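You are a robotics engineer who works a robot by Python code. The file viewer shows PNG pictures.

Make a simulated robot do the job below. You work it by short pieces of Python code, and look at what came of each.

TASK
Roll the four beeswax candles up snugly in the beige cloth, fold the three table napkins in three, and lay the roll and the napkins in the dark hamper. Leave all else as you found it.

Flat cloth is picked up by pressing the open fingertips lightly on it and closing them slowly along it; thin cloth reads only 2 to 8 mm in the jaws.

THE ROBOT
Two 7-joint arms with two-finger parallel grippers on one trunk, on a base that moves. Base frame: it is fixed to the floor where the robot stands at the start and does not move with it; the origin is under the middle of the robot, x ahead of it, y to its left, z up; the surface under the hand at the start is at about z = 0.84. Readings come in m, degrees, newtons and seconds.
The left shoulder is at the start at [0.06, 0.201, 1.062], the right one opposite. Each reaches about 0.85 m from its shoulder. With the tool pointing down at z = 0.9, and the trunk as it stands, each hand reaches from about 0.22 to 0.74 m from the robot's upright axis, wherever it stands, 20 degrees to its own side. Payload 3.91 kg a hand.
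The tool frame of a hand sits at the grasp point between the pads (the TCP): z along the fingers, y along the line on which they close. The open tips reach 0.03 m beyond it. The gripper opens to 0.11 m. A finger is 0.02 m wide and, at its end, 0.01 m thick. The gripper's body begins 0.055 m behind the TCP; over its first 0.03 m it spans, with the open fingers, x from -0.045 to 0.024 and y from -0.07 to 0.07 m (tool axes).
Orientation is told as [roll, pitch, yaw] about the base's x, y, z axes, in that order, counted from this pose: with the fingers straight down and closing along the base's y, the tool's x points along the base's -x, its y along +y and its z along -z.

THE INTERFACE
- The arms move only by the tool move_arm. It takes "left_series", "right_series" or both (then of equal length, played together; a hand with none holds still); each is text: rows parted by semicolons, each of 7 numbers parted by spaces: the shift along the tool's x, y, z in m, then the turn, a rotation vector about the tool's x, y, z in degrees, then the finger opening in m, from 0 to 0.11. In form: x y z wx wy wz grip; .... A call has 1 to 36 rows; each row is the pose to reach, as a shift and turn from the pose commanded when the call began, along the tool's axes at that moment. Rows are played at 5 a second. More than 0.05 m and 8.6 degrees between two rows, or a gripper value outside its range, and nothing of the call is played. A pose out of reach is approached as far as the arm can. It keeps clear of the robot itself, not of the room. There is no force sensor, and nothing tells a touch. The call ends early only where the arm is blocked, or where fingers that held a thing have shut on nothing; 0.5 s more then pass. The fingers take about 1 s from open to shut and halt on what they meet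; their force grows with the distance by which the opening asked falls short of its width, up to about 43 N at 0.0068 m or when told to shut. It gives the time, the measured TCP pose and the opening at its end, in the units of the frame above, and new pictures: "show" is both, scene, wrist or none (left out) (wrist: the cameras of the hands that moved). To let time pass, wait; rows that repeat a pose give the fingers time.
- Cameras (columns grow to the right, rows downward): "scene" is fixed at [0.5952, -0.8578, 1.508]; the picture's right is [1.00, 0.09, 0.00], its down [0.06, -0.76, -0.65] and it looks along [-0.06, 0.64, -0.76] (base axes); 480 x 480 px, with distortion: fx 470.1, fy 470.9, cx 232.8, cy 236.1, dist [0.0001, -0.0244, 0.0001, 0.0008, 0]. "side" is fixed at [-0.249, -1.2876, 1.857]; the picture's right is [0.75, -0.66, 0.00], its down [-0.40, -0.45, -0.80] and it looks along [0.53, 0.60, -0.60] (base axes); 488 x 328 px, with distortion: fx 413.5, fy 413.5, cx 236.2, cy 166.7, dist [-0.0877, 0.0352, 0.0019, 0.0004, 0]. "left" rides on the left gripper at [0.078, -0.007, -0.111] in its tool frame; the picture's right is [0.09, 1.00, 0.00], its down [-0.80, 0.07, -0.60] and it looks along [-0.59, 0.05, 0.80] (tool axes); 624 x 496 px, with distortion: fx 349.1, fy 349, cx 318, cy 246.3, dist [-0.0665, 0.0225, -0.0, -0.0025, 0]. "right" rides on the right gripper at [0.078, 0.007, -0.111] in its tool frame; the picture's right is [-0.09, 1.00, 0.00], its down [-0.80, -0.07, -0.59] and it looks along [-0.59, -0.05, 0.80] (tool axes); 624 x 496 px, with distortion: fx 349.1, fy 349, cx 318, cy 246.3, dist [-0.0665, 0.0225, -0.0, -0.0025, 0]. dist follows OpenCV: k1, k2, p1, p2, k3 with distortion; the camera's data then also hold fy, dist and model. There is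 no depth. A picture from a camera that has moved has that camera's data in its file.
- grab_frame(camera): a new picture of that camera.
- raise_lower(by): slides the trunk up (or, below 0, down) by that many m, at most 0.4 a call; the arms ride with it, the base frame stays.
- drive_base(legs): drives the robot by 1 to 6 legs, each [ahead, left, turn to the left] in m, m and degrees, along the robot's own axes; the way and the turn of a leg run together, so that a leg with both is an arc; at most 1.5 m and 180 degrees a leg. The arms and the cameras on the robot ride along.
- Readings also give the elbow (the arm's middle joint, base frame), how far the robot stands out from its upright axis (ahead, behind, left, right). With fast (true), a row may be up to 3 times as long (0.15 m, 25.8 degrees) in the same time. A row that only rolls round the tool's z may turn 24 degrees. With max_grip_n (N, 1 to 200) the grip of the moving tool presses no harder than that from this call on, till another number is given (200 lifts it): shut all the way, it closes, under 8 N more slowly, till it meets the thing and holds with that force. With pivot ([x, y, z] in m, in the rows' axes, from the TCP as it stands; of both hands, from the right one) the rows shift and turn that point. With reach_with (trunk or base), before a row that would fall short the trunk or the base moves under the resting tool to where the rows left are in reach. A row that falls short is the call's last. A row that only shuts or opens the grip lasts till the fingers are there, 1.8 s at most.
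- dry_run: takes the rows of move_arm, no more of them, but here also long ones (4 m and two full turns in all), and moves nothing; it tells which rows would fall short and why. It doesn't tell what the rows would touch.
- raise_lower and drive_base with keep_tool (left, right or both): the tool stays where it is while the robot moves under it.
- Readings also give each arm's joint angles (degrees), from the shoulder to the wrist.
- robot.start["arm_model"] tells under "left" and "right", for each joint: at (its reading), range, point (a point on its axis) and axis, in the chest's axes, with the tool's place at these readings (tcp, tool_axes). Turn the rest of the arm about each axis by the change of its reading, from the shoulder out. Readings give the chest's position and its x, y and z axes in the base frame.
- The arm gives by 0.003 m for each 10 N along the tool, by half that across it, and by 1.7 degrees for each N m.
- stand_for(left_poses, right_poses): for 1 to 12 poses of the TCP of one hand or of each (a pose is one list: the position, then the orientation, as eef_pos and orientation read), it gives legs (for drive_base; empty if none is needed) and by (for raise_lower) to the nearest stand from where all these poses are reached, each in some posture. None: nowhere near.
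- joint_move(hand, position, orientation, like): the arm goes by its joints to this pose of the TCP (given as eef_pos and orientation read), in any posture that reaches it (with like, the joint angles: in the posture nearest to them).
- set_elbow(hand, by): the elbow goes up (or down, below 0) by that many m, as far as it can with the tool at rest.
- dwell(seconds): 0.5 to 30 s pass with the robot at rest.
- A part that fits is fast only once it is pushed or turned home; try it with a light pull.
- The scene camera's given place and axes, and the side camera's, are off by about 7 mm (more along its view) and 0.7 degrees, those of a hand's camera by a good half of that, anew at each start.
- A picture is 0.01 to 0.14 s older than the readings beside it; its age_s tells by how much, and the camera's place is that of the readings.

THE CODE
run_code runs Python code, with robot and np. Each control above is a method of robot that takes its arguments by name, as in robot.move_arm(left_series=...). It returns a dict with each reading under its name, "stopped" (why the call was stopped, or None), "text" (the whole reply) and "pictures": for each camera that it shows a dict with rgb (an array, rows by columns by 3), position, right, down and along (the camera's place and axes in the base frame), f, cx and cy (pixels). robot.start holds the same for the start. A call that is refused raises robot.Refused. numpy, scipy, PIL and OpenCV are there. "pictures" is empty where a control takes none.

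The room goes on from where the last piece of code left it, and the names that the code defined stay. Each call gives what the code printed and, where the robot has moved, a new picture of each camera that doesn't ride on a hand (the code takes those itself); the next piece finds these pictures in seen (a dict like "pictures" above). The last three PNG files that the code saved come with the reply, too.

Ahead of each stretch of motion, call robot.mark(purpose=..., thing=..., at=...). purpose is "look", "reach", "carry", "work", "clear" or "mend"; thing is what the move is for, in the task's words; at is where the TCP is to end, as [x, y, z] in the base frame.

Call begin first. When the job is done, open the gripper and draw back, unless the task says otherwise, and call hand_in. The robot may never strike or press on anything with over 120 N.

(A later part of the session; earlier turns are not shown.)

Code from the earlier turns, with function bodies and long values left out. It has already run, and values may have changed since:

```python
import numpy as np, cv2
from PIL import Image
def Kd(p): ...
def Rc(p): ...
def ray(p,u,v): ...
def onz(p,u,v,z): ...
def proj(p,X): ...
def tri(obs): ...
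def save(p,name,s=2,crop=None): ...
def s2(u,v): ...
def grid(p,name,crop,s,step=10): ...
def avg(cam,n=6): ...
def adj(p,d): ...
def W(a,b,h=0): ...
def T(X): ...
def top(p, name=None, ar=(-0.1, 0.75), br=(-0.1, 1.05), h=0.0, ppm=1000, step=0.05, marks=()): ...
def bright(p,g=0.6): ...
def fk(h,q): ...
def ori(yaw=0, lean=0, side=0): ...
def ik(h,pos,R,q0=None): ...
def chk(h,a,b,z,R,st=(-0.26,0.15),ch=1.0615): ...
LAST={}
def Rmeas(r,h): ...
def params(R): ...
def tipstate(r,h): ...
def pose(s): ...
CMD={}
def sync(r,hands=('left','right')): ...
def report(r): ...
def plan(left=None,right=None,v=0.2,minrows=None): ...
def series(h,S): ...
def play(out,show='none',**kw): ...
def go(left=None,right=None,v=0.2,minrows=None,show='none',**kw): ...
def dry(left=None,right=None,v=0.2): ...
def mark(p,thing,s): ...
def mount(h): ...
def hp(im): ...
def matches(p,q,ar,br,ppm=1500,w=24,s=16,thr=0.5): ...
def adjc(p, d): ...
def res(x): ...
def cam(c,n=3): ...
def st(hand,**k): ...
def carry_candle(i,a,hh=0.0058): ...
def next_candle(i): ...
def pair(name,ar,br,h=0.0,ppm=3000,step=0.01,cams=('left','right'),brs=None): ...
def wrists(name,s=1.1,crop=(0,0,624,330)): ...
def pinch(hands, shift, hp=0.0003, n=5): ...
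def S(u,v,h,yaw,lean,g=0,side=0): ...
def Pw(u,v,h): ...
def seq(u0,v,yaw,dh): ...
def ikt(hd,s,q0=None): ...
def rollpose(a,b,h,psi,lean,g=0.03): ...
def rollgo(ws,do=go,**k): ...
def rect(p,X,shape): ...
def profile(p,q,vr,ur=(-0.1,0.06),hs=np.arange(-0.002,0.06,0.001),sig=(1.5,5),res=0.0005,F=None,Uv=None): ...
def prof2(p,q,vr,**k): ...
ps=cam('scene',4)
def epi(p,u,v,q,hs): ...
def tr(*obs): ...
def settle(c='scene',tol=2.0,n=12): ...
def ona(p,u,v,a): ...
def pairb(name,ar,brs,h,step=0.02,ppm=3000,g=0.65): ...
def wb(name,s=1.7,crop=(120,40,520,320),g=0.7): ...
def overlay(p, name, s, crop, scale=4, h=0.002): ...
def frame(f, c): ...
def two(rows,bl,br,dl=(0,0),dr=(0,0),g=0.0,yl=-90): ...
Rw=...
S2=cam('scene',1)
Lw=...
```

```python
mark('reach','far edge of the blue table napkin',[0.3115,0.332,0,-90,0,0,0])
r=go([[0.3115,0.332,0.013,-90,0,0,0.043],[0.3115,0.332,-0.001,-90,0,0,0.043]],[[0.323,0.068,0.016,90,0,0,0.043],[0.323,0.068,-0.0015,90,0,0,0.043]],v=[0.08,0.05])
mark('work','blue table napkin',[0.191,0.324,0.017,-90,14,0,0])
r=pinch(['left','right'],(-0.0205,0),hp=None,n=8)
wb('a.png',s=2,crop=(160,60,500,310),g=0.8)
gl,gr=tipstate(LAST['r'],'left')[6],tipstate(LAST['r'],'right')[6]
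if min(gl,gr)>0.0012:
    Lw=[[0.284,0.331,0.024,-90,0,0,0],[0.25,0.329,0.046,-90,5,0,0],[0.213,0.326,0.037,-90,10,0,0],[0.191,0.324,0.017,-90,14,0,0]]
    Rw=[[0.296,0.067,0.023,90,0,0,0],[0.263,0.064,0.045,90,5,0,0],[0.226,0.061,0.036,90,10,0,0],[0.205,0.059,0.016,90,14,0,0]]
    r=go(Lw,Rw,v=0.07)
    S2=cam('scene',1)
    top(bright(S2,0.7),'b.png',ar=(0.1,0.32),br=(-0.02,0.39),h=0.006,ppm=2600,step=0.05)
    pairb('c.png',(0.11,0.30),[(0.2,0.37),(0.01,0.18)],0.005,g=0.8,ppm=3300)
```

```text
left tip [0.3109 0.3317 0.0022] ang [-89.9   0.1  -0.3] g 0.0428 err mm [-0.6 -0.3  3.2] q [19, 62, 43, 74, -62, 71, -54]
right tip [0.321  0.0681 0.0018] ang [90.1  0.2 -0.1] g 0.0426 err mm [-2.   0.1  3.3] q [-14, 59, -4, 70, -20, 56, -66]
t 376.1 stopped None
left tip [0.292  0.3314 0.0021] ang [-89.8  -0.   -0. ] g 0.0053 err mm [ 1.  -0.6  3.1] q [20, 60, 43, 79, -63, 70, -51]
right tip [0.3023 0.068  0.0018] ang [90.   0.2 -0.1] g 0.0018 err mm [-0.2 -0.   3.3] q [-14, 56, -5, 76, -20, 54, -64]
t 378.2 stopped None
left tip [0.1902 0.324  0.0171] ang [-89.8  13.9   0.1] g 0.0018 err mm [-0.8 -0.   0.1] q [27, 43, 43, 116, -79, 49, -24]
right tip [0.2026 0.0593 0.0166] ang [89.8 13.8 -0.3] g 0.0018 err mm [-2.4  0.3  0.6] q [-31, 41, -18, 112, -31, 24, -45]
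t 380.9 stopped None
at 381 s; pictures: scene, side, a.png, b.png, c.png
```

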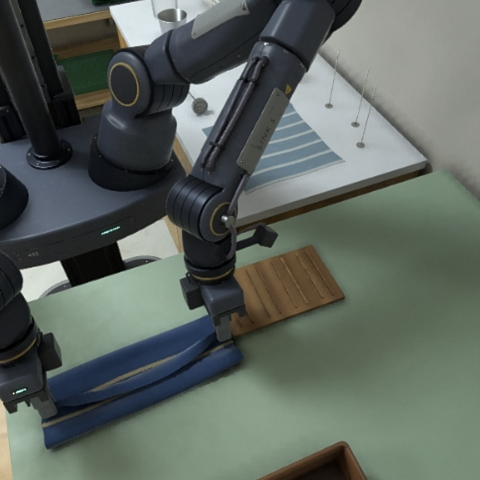

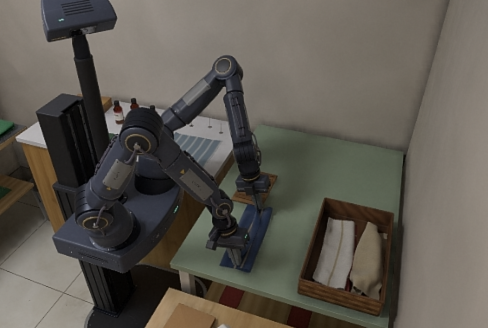

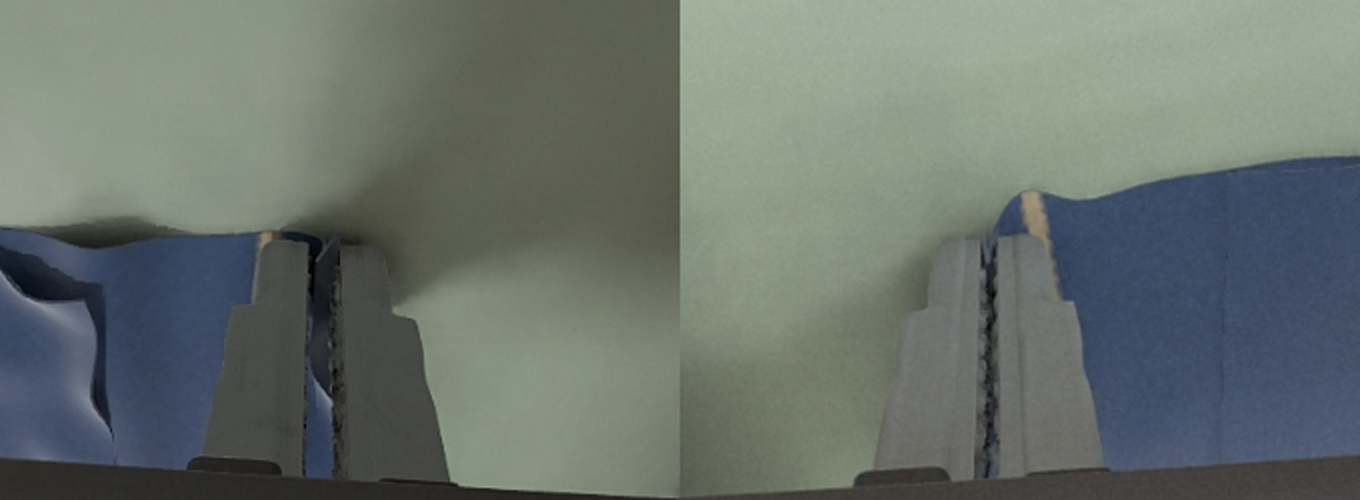

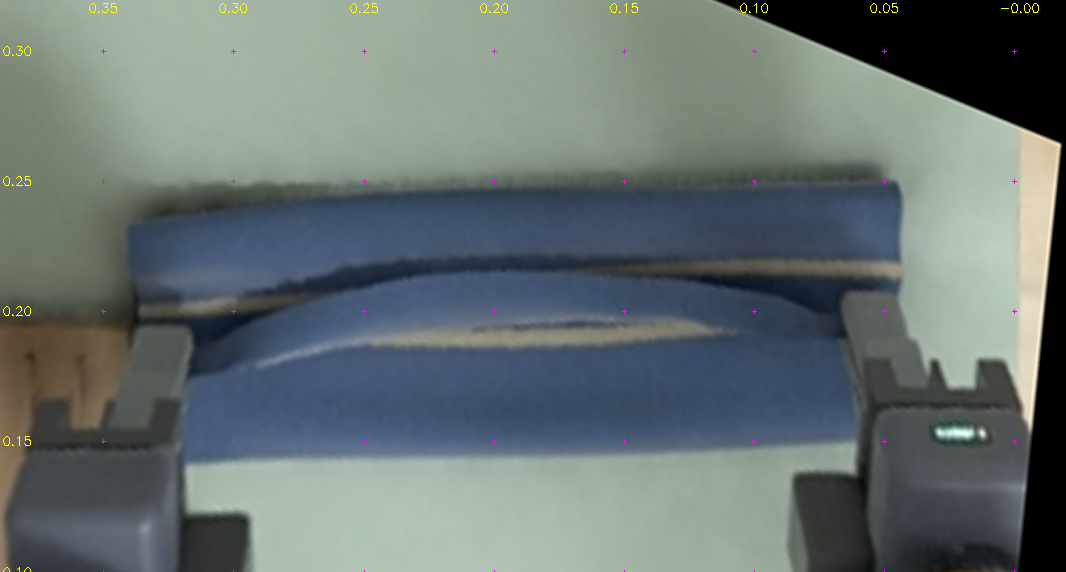

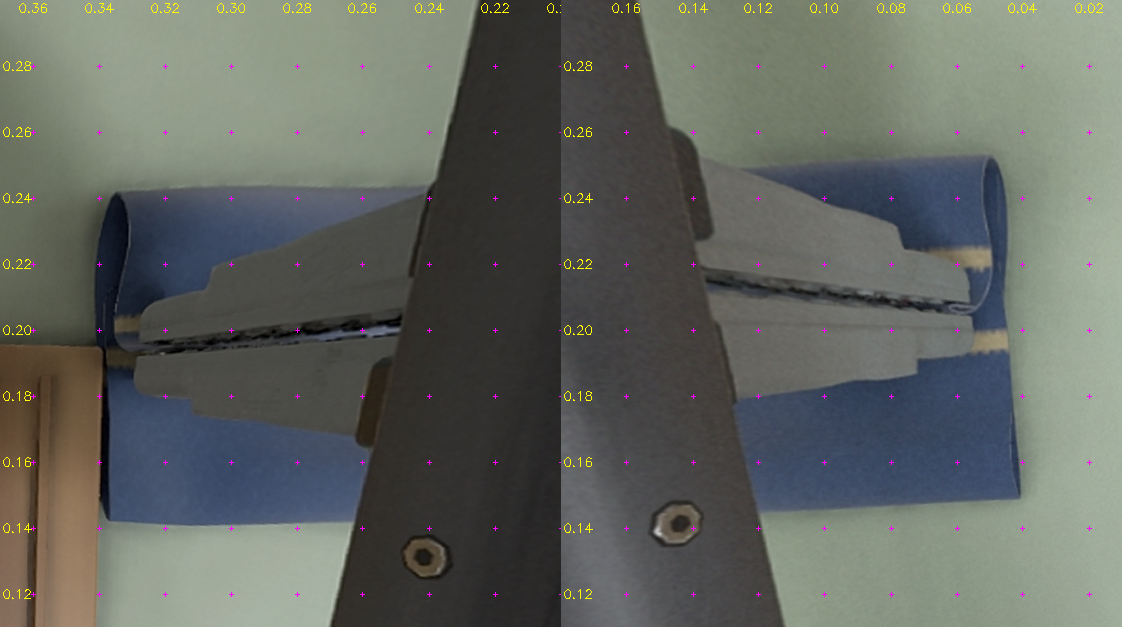

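```python
r=go([st('left',a=0.188,h=0.015,lean=13)],[st('right',a=0.196,h=0.014,lean=13,b=0.058)],v=0.04)
mark('clear','blue table napkin',st('left',h=0.02))
r=go([st('left',g=0.016)],[st('right',g=0.016)],minrows=1)
wb('a.png',s=2,crop=(160,60,500,310),g=0.8)
Lw=[[0.172,0.323,0.0115,-90,6,0,0.032],[0.137,0.322,0.009,-90,0,0,0.042],[0.137,0.322,0.025,-90,1,0,0.042],[0.157,0.322,0.024,-90,2,0,0.042]]
Rw=[[0.181,0.058,0.0105,90,6,0,0.032],[0.147,0.057,0.008,90,0,0,0.042],[0.147,0.057,0.024,90,1,0,0.042],[0.169,0.056,0.023,90,2,0,0.042]]
mark('work','blue table napkin',Lw[1])
r=go(Lw,Rw,v=[0.04,0.04,0.06,0.06])
S2=cam('scene',1)
top(bright(S2,0.7),'b.png',ar=(0.1,0.32),br=(-0.02,0.39),h=0.006,ppm=2600,step=0.05)
pairb('c.png',(0.11,0.30),[(0.2,0.37),(0.01,0.18)],0.005,g=0.8,ppm=3300)
```

```text
left tip [0.1878 0.3242 0.0155] ang [-89.8  13.1  -0.2] g 0.0018 err mm [-0.2  0.2  0.5] q [27, 43, 44, 116, -78, 50, -24]
right tip [0.1937 0.0577 0.0152] ang [89.8 13.2 -0.1] g 0.0018 err mm [-2.3 -0.3  1.2] q [-31, 40, -18, 114, -31, 23, -45]
t 381.8 stopped None
left tip [0.1874 0.3242 0.0156] ang [-89.8  13.1  -0.2] g 0.0159 err mm [-0.6  0.2  0.6] q [27, 43, 44, 116, -78, 50, -24]
right tip [0.1942 0.0581 0.0148] ang [89.8 13.1 -0.2] g 0.0159 err mm [-1.8  0.1  0.8] q [-31, 40, -18, 114, -31, 23, -45]
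t 382.6 stopped None
left tip [0.1563 0.3215 0.0238] ang [-90.    1.8  -0.2] g 0.0428 err mm [-0.7 -0.5 -0.2] q [28, 44, 47, 113, -64, 59, -34]
right tip [0.1664 0.0564 0.0238] ang [90.1  1.9 -0.3] g 0.0403 err mm [-2.6  0.4  0.8] q [-23, 38, -9, 110, -24, 38, -53]
t 385.1 stopped None
at 385 s; pictures: scene, side, a.png, b.png, c.png
```

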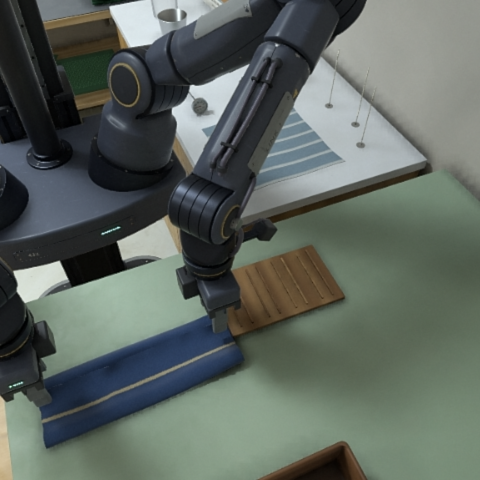

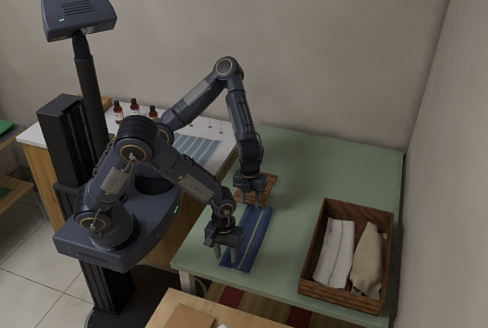

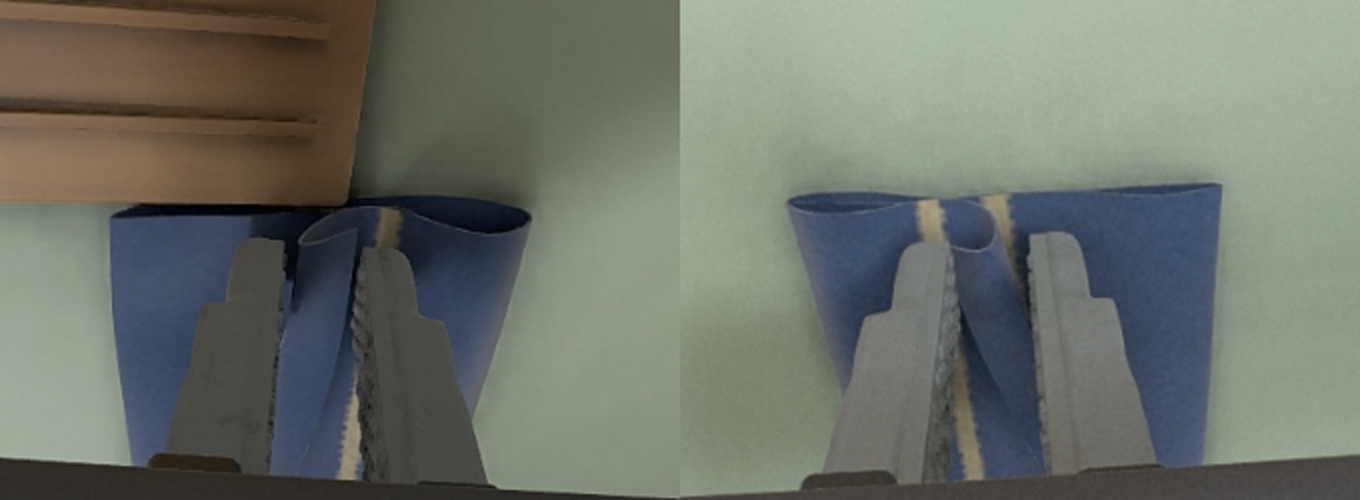

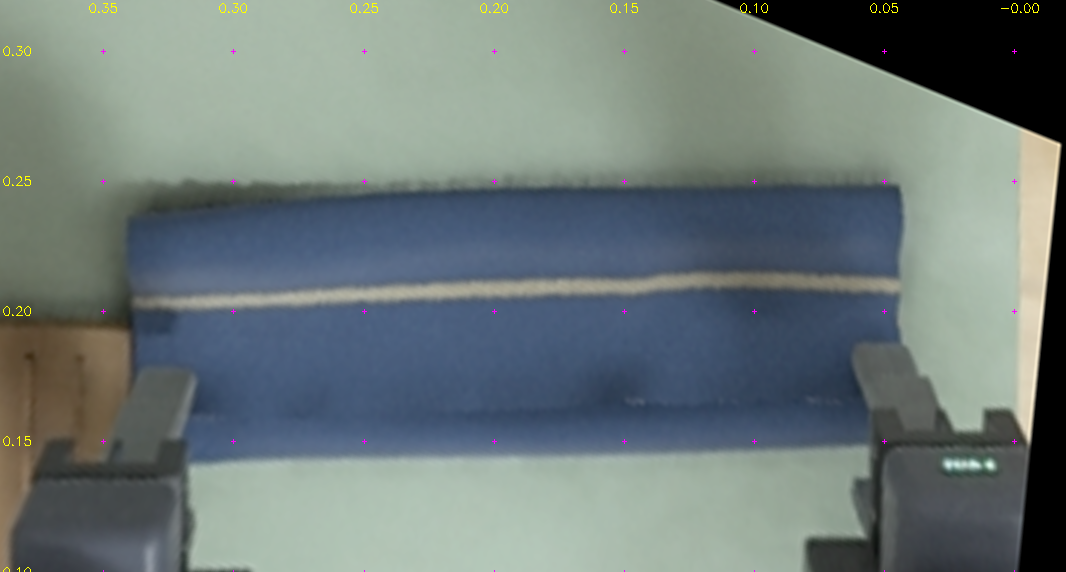

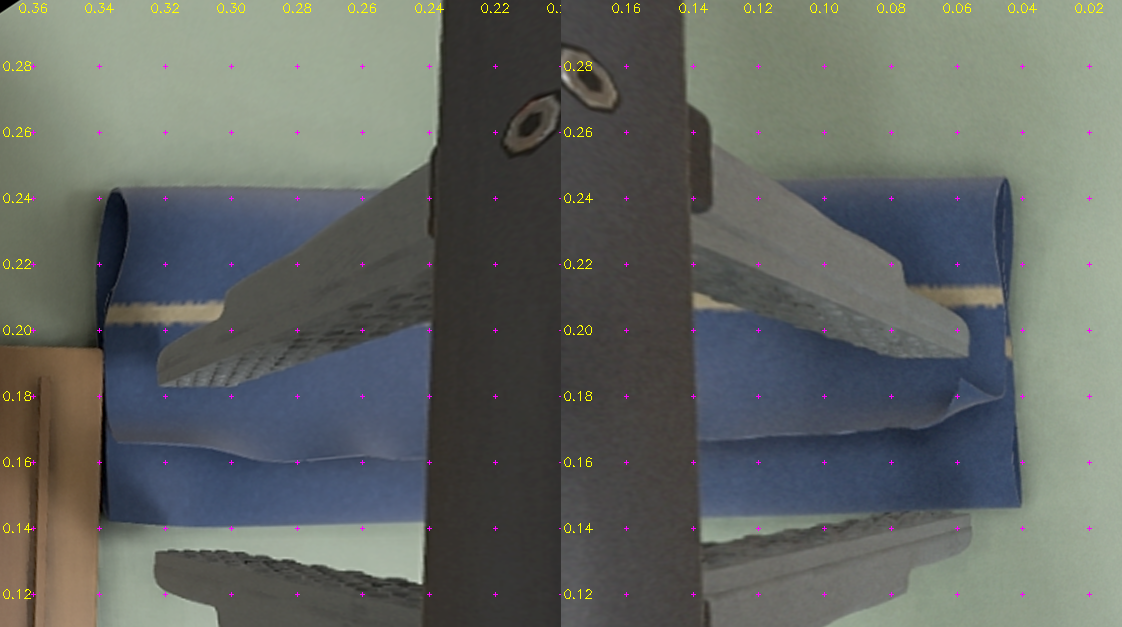

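```python
mark('reach','blue table napkin',[0.163,0.318,0,-90,3,0,0])
r=go([[0.163,0.318,0.014,-90,3,0,0.048],[0.163,0.318,0.0003,-90,3,0,0.048]],[[0.1705,0.068,0.014,90,3,0,0.049],[0.1705,0.068,-0.0002,90,3,0,0.049]],v=[0.04,0.05],minrows=[2,1])
mark('work','blue table napkin',[0.185,0.318,0.0005,-90,3,0,0])
r=pinch(['left','right'],(0.022,0),hp=None,n=9)
wb('a.png',s=2,crop=(160,60,500,310),g=0.8)
S2=cam('scene',1)
top(bright(S2,0.7),'b.png',ar=(0.1,0.32),br=(-0.02,0.39),h=0.006,ppm=2600,step=0.05)
```

```text
left tip [0.1619 0.318  0.0026] ang [-90.    2.8  -0.1] g 0.0476 err mm [-1.1  0.   2.3] q [26, 47, 44, 113, -68, 56, -32]
right tip [0.1682 0.0681 0.0025] ang [90.1  2.9 -0.1] g 0.049 err mm [-2.3  0.1  2.7] q [-24, 42, -10, 110, -25, 34, -50]
t 386.2 stopped None
left tip [0.1842 0.3165 0.0031] ang [-90.1   3.2  -0.4] g 0.009 err mm [-0.8 -1.5  2.8] q [25, 48, 44, 108, -67, 57, -34]
right tip [0.1905 0.069  0.0028] ang [90.3  3.  -0.2] g 0.0053 err mm [-2.  1.  3.] q [-23, 44, -9, 105, -25, 36, -52]
t 388.6 stopped None
at 389 s; pictures: scene, side, a.png, b.png
```

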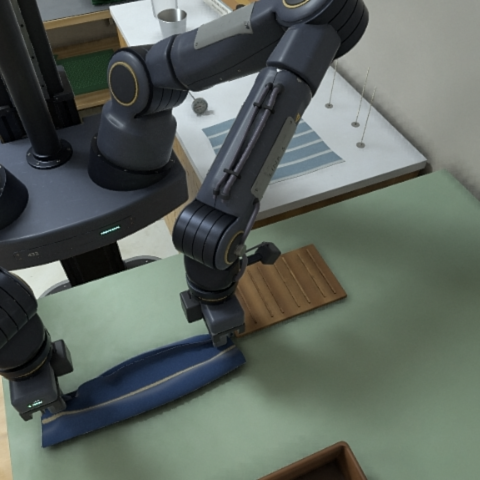

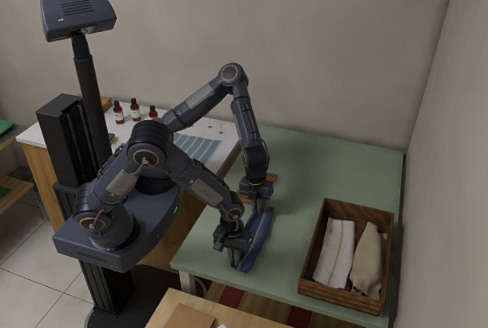

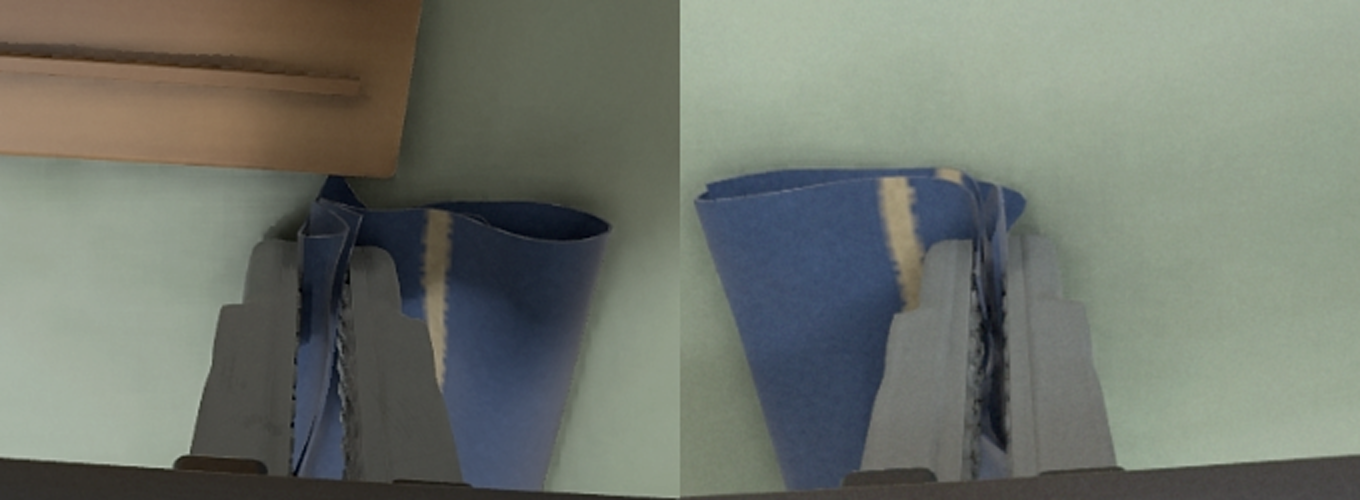

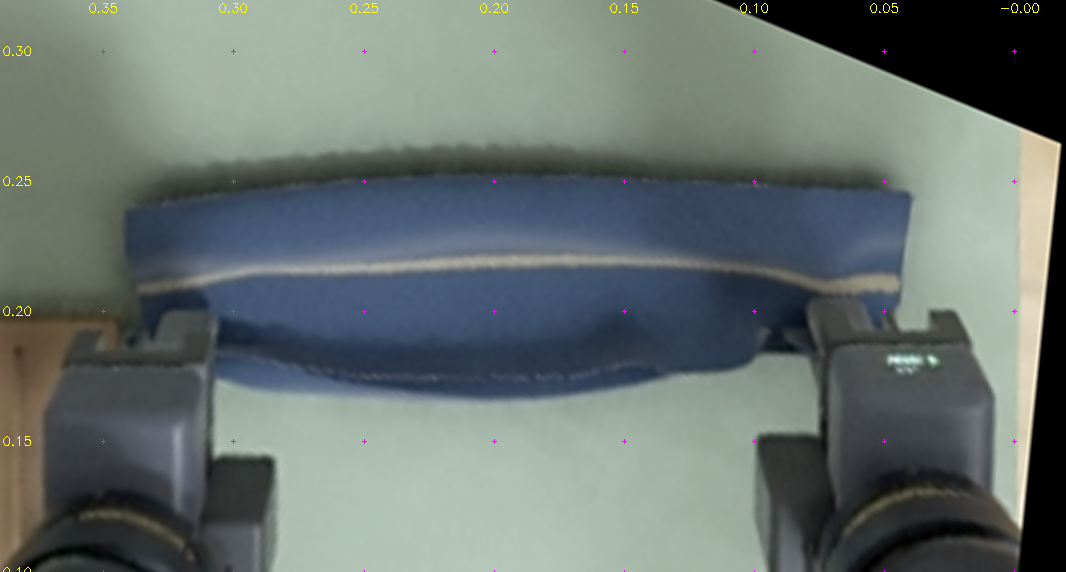

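```python
Lw=[[0.196,0.317,0.04,-90,5,0,0],[0.245,0.322,0.115,-90,10,0,0],[0.34,0.33,0.162,-90,18,0,0]]
Rw=[[0.204,0.068,0.039,90,5,0,0],[0.252,0.072,0.114,90,10,0,0],[0.345,0.08,0.16,90,18,0,0]]
mark('carry','blue table napkin',[0.47,0.338,0.034,-90,18,0,0])
L2_,R2_=two([(0.45,0.16,23),(0.51,0.125,27)],0.338,0.088,dr=(0.003,0.0))
Lw+=L2_; Rw+=R2_
dry(Lw,Rw)
r=go(Lw,Rw,v=[0.07,0.12,0.15,0.15,0.1])
wb('c.png',s=2,crop=(160,40,500,310),g=0.7)
D2=cam('side',2); grid(bright(D2,0.6),'a.png',(290,170,410,310),7,10)
S2=cam('scene',3)
Image.fromarray(np.hstack([top(p,None,ar=(0.04,0.23),br=(0.31,0.58),h=0.011,ppm=2400) for p in (ps,S2)])).save('b.png')
```

```text
11 rows: every row is in reach
left tip [0.5086 0.3381 0.125 ] ang [-90.1  26.8  -0.2] g 0.003 err mm [-1.4  0.1  0. ] q [6, 69, 45, 35, -69, 66, -71]
right tip [0.5123 0.0885 0.1249] ang [90.1 27.2  0. ] g 0.0032 err mm [-1.7  0.5  0.9] q [-16, 70, -6, 30, -23, 59, -70]
t 393.3 stopped None
at 394 s; pictures: scene, side, c.png, a.png, b.png
```

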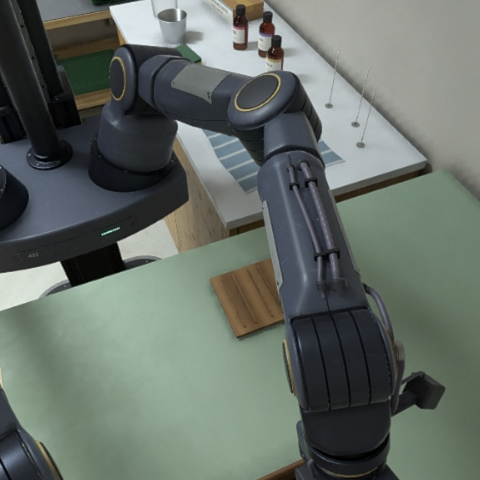

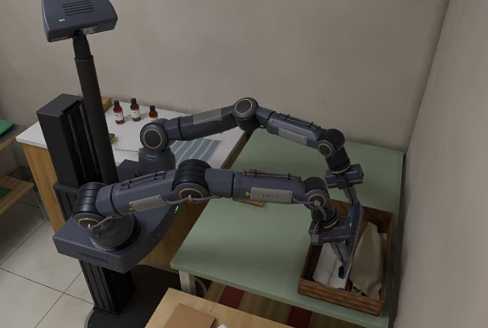

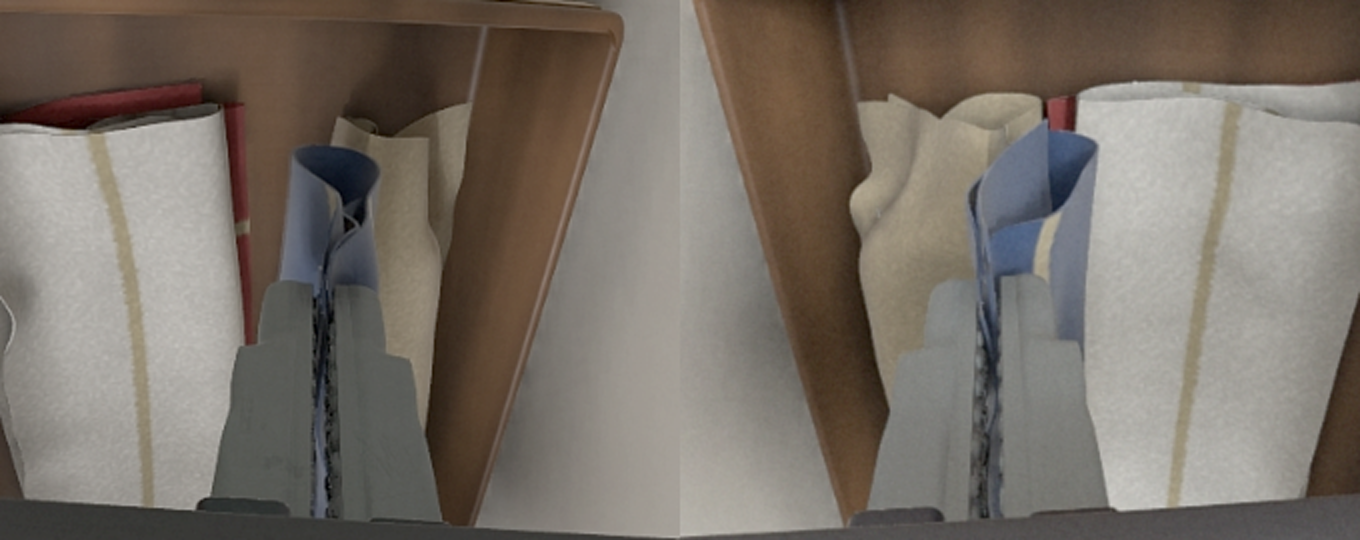

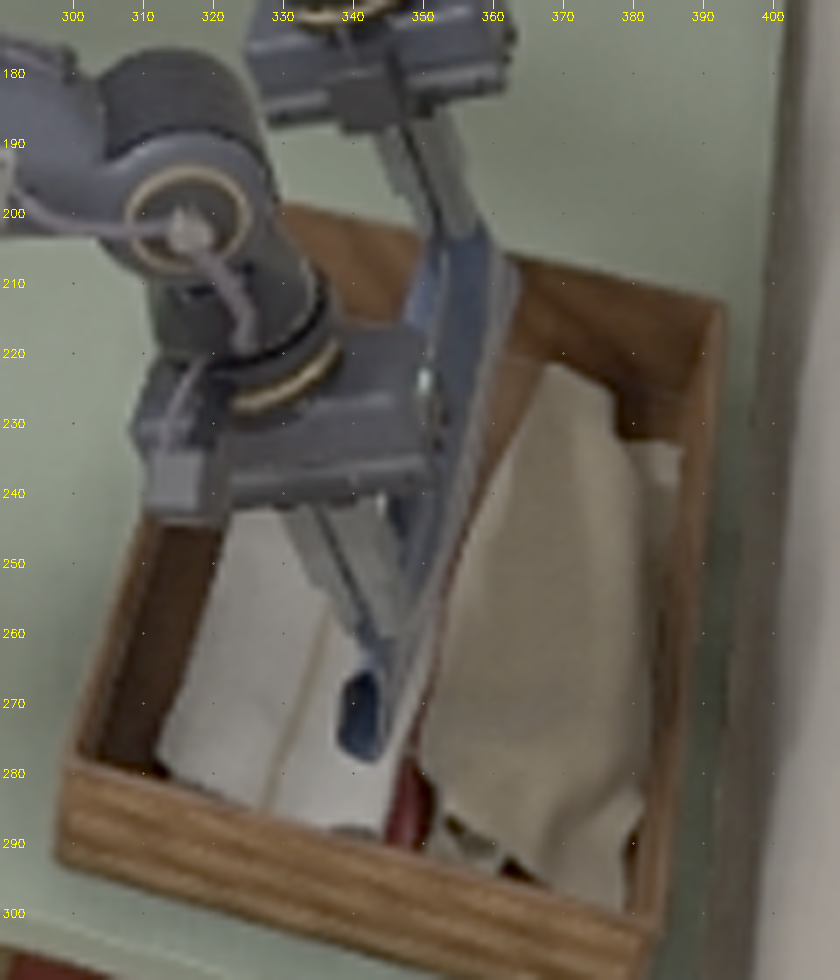

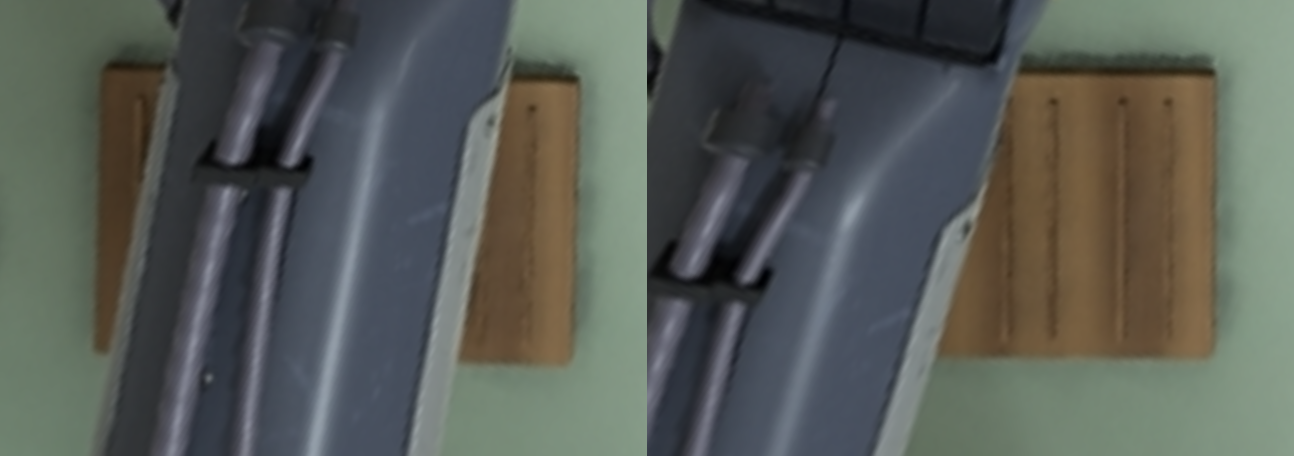

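```python
Lw,Rw=two([(0.516,0.08,27),(0.495,0.053,23),(0.469,0.035,18)],0.338,0.088,dr=(0.003,0.0))
r=go(Lw,Rw,v=[0.08,0.05,0.05])
wb('c.png',s=2,crop=(160,40,500,310),g=0.7)
pairb('b.png',(0.39,0.60),[(0.22,0.40),(0.02,0.20)],0.022,g=0.7)
D2=cam('side',2); grid(bright(D2,0.6),'a.png',(290,190,410,310),7,10)
```

```text
left tip [0.4682 0.3384 0.0358] ang [-90.   18.   -0.3] g 0.003 err mm [-0.8  0.4  0.8] q [11, 72, 44, 44, -69, 66, -67]
right tip [0.4709 0.0889 0.035 ] ang [90.1 18.1 -0.3] g 0.0032 err mm [-2.1  0.9  1. ] q [-14, 72, -5, 40, -22, 57, -68]
t 395.8 stopped None
at 396 s; pictures: scene, side, c.png, b.png, a.png
```

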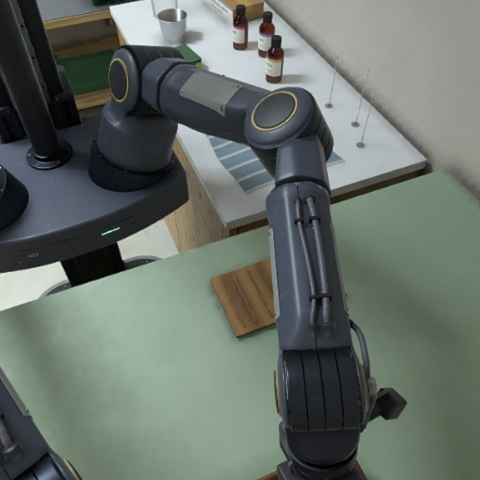

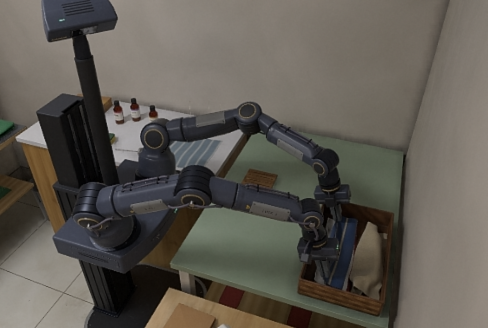

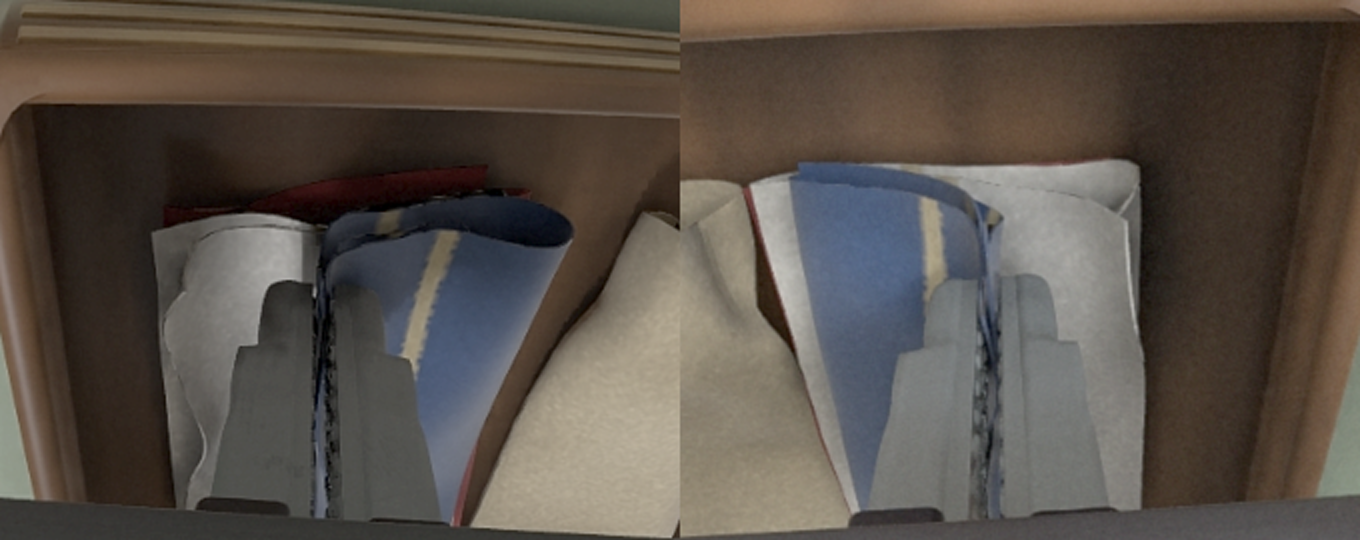

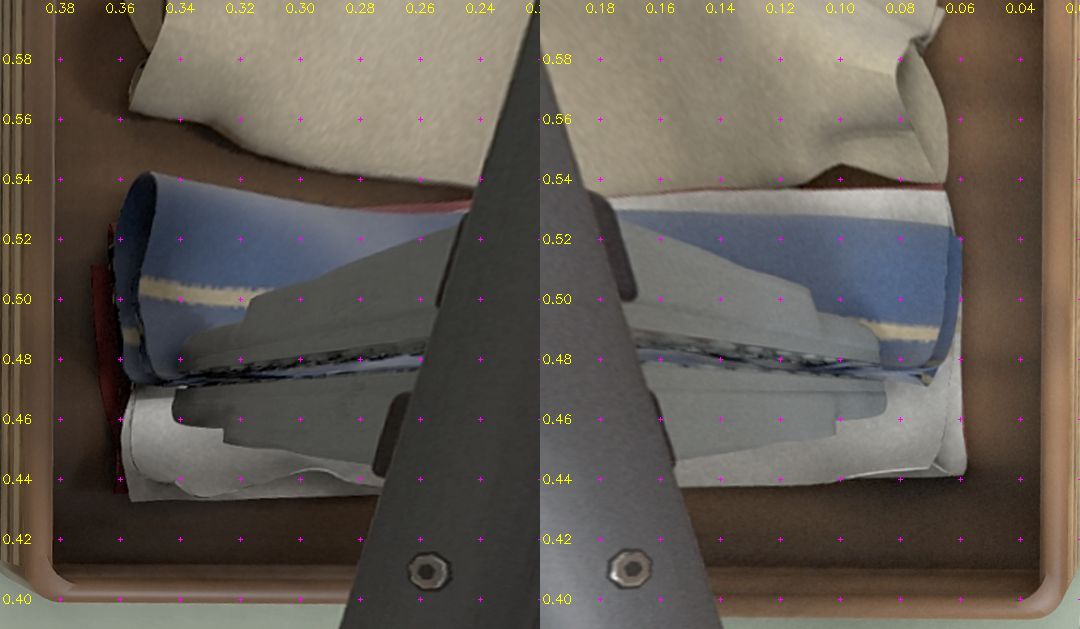

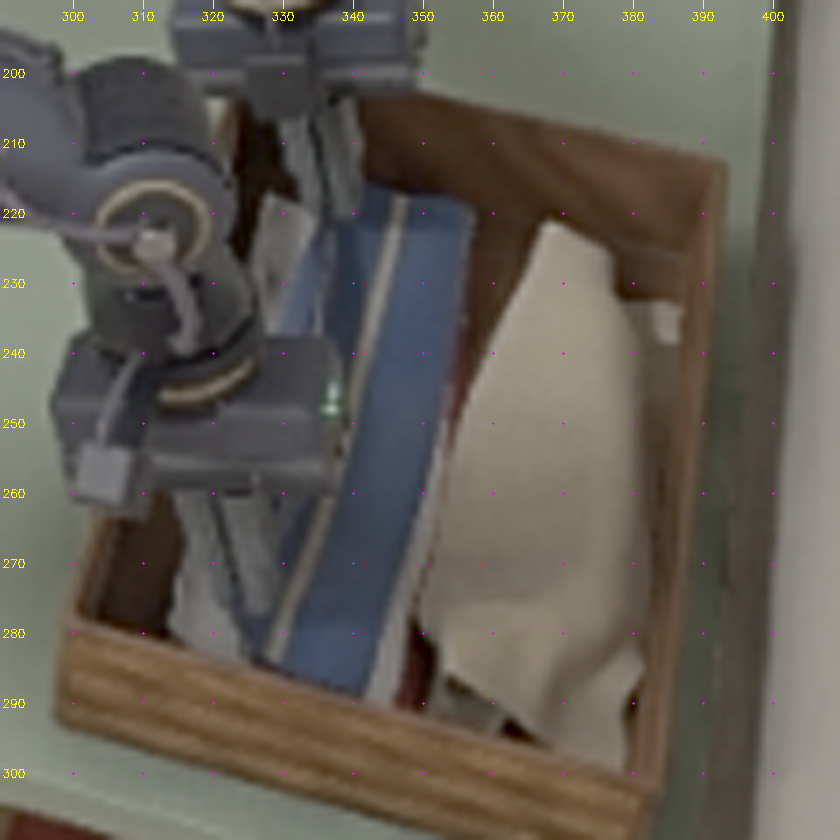

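```python
print(CMD)
mark('clear','blue napkin',st('left',a=0.456,h=0.08))
go([st('left',g=0.022)],[st('right',g=0.022)],minrows=1)
go([st('left',a=0.456,h=0.041,lean=12),st('left',a=0.456,h=0.08,lean=13)],[st('right',a=0.458,h=0.040,lean=13),st('right',a=0.458,h=0.08,lean=14)],v=[0.025,0.08])
wb('a.png')
pairb('b.png',(0.39,0.60),[(0.22,0.40),(0.02,0.20)],0.024)
from PIL import Image
p=robot.grab_frame(camera='side')['pictures']['side']
Image.fromarray(p['rgb']).crop((290,190,410,310)).resize((840,840),Image.BICUBIC).save('c.png')
```

```text
{'left': array([ 4.69e-01,  3.38e-01,  3.50e-02, -9.00e+01,  1.80e+01,  0.00e+00,
        0.00e+00]), 'right': array([4.73e-01, 8.80e-02, 3.40e-02, 9.00e+01, 1.80e+01, 0.00e+00,
       0.00e+00])}
left tip [0.4677 0.3382 0.0358] ang [-90.   18.   -0.1] g 0.0221 err mm [-1.3  0.2  0.8] q [10, 72, 44, 44, -69, 66, -67]
right tip [0.4709 0.0883 0.035 ] ang [90.2 18.  -0.2] g 0.0223 err mm [-2.1  0.3  1. ] q [-14, 72, -5, 40, -22, 57, -69]
t 396.9 stopped None
left tip [0.4553 0.3382 0.0802] ang [-90.   12.7  -0.3] g 0.0221 err mm [-0.7  0.2  0.2] q [7, 70, 45, 37, -65, 77, -72]
right tip [0.4564 0.0885 0.0811] ang [90.2 13.9  0. ] g 0.0223 err mm [-1.6  0.5  1.1] q [-15, 69, -4, 36, -21, 67, -70]
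t 398.7 stopped None
at 399 s; pictures: scene, side, a.png, b.png, c.png
```

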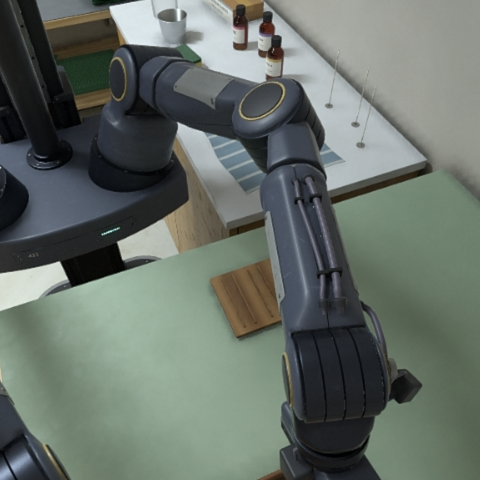

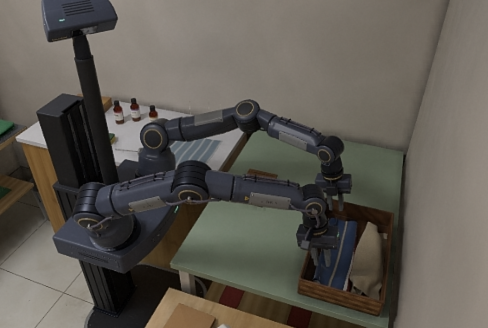

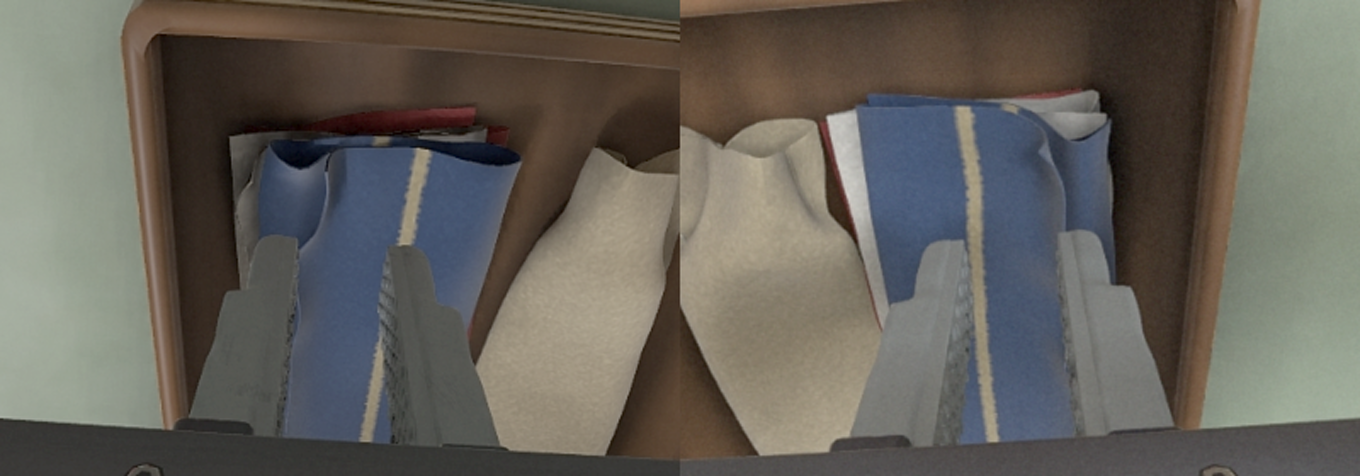

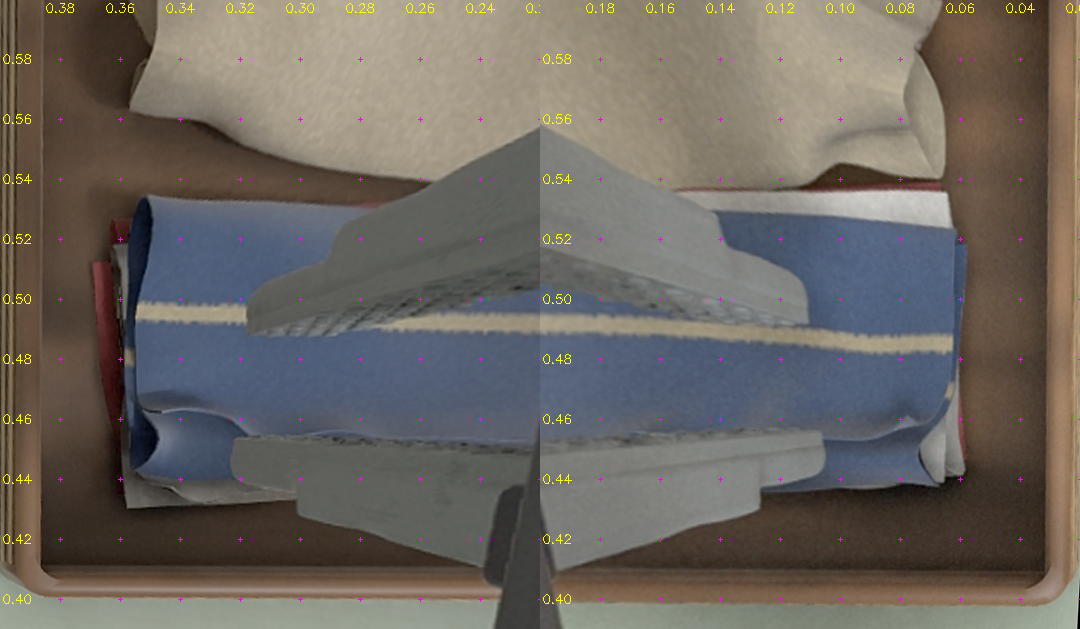

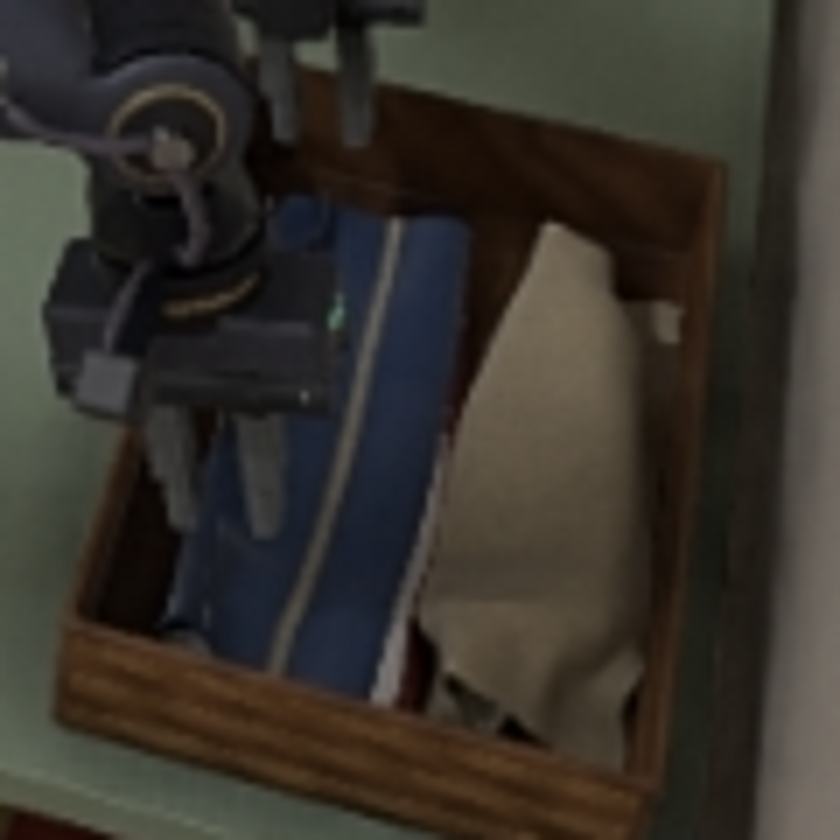

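```python
import inspect
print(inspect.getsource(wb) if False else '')
pl=robot.grab_frame(camera='left')['pictures']['left']; pr=robot.grab_frame(camera='right')['pictures']['right']
def gam(a,g=0.7): return (255*(a/255.)**g).astype('uint8')
Image.fromarray(gam(pl['rgb'])).resize((1248,992),Image.BICUBIC).save('a.png')
Image.fromarray(gam(pr['rgb'])).resize((1248,992),Image.BICUBIC).save('b.png')
```

```text
at 399 s; pictures: a.png, b.png
```

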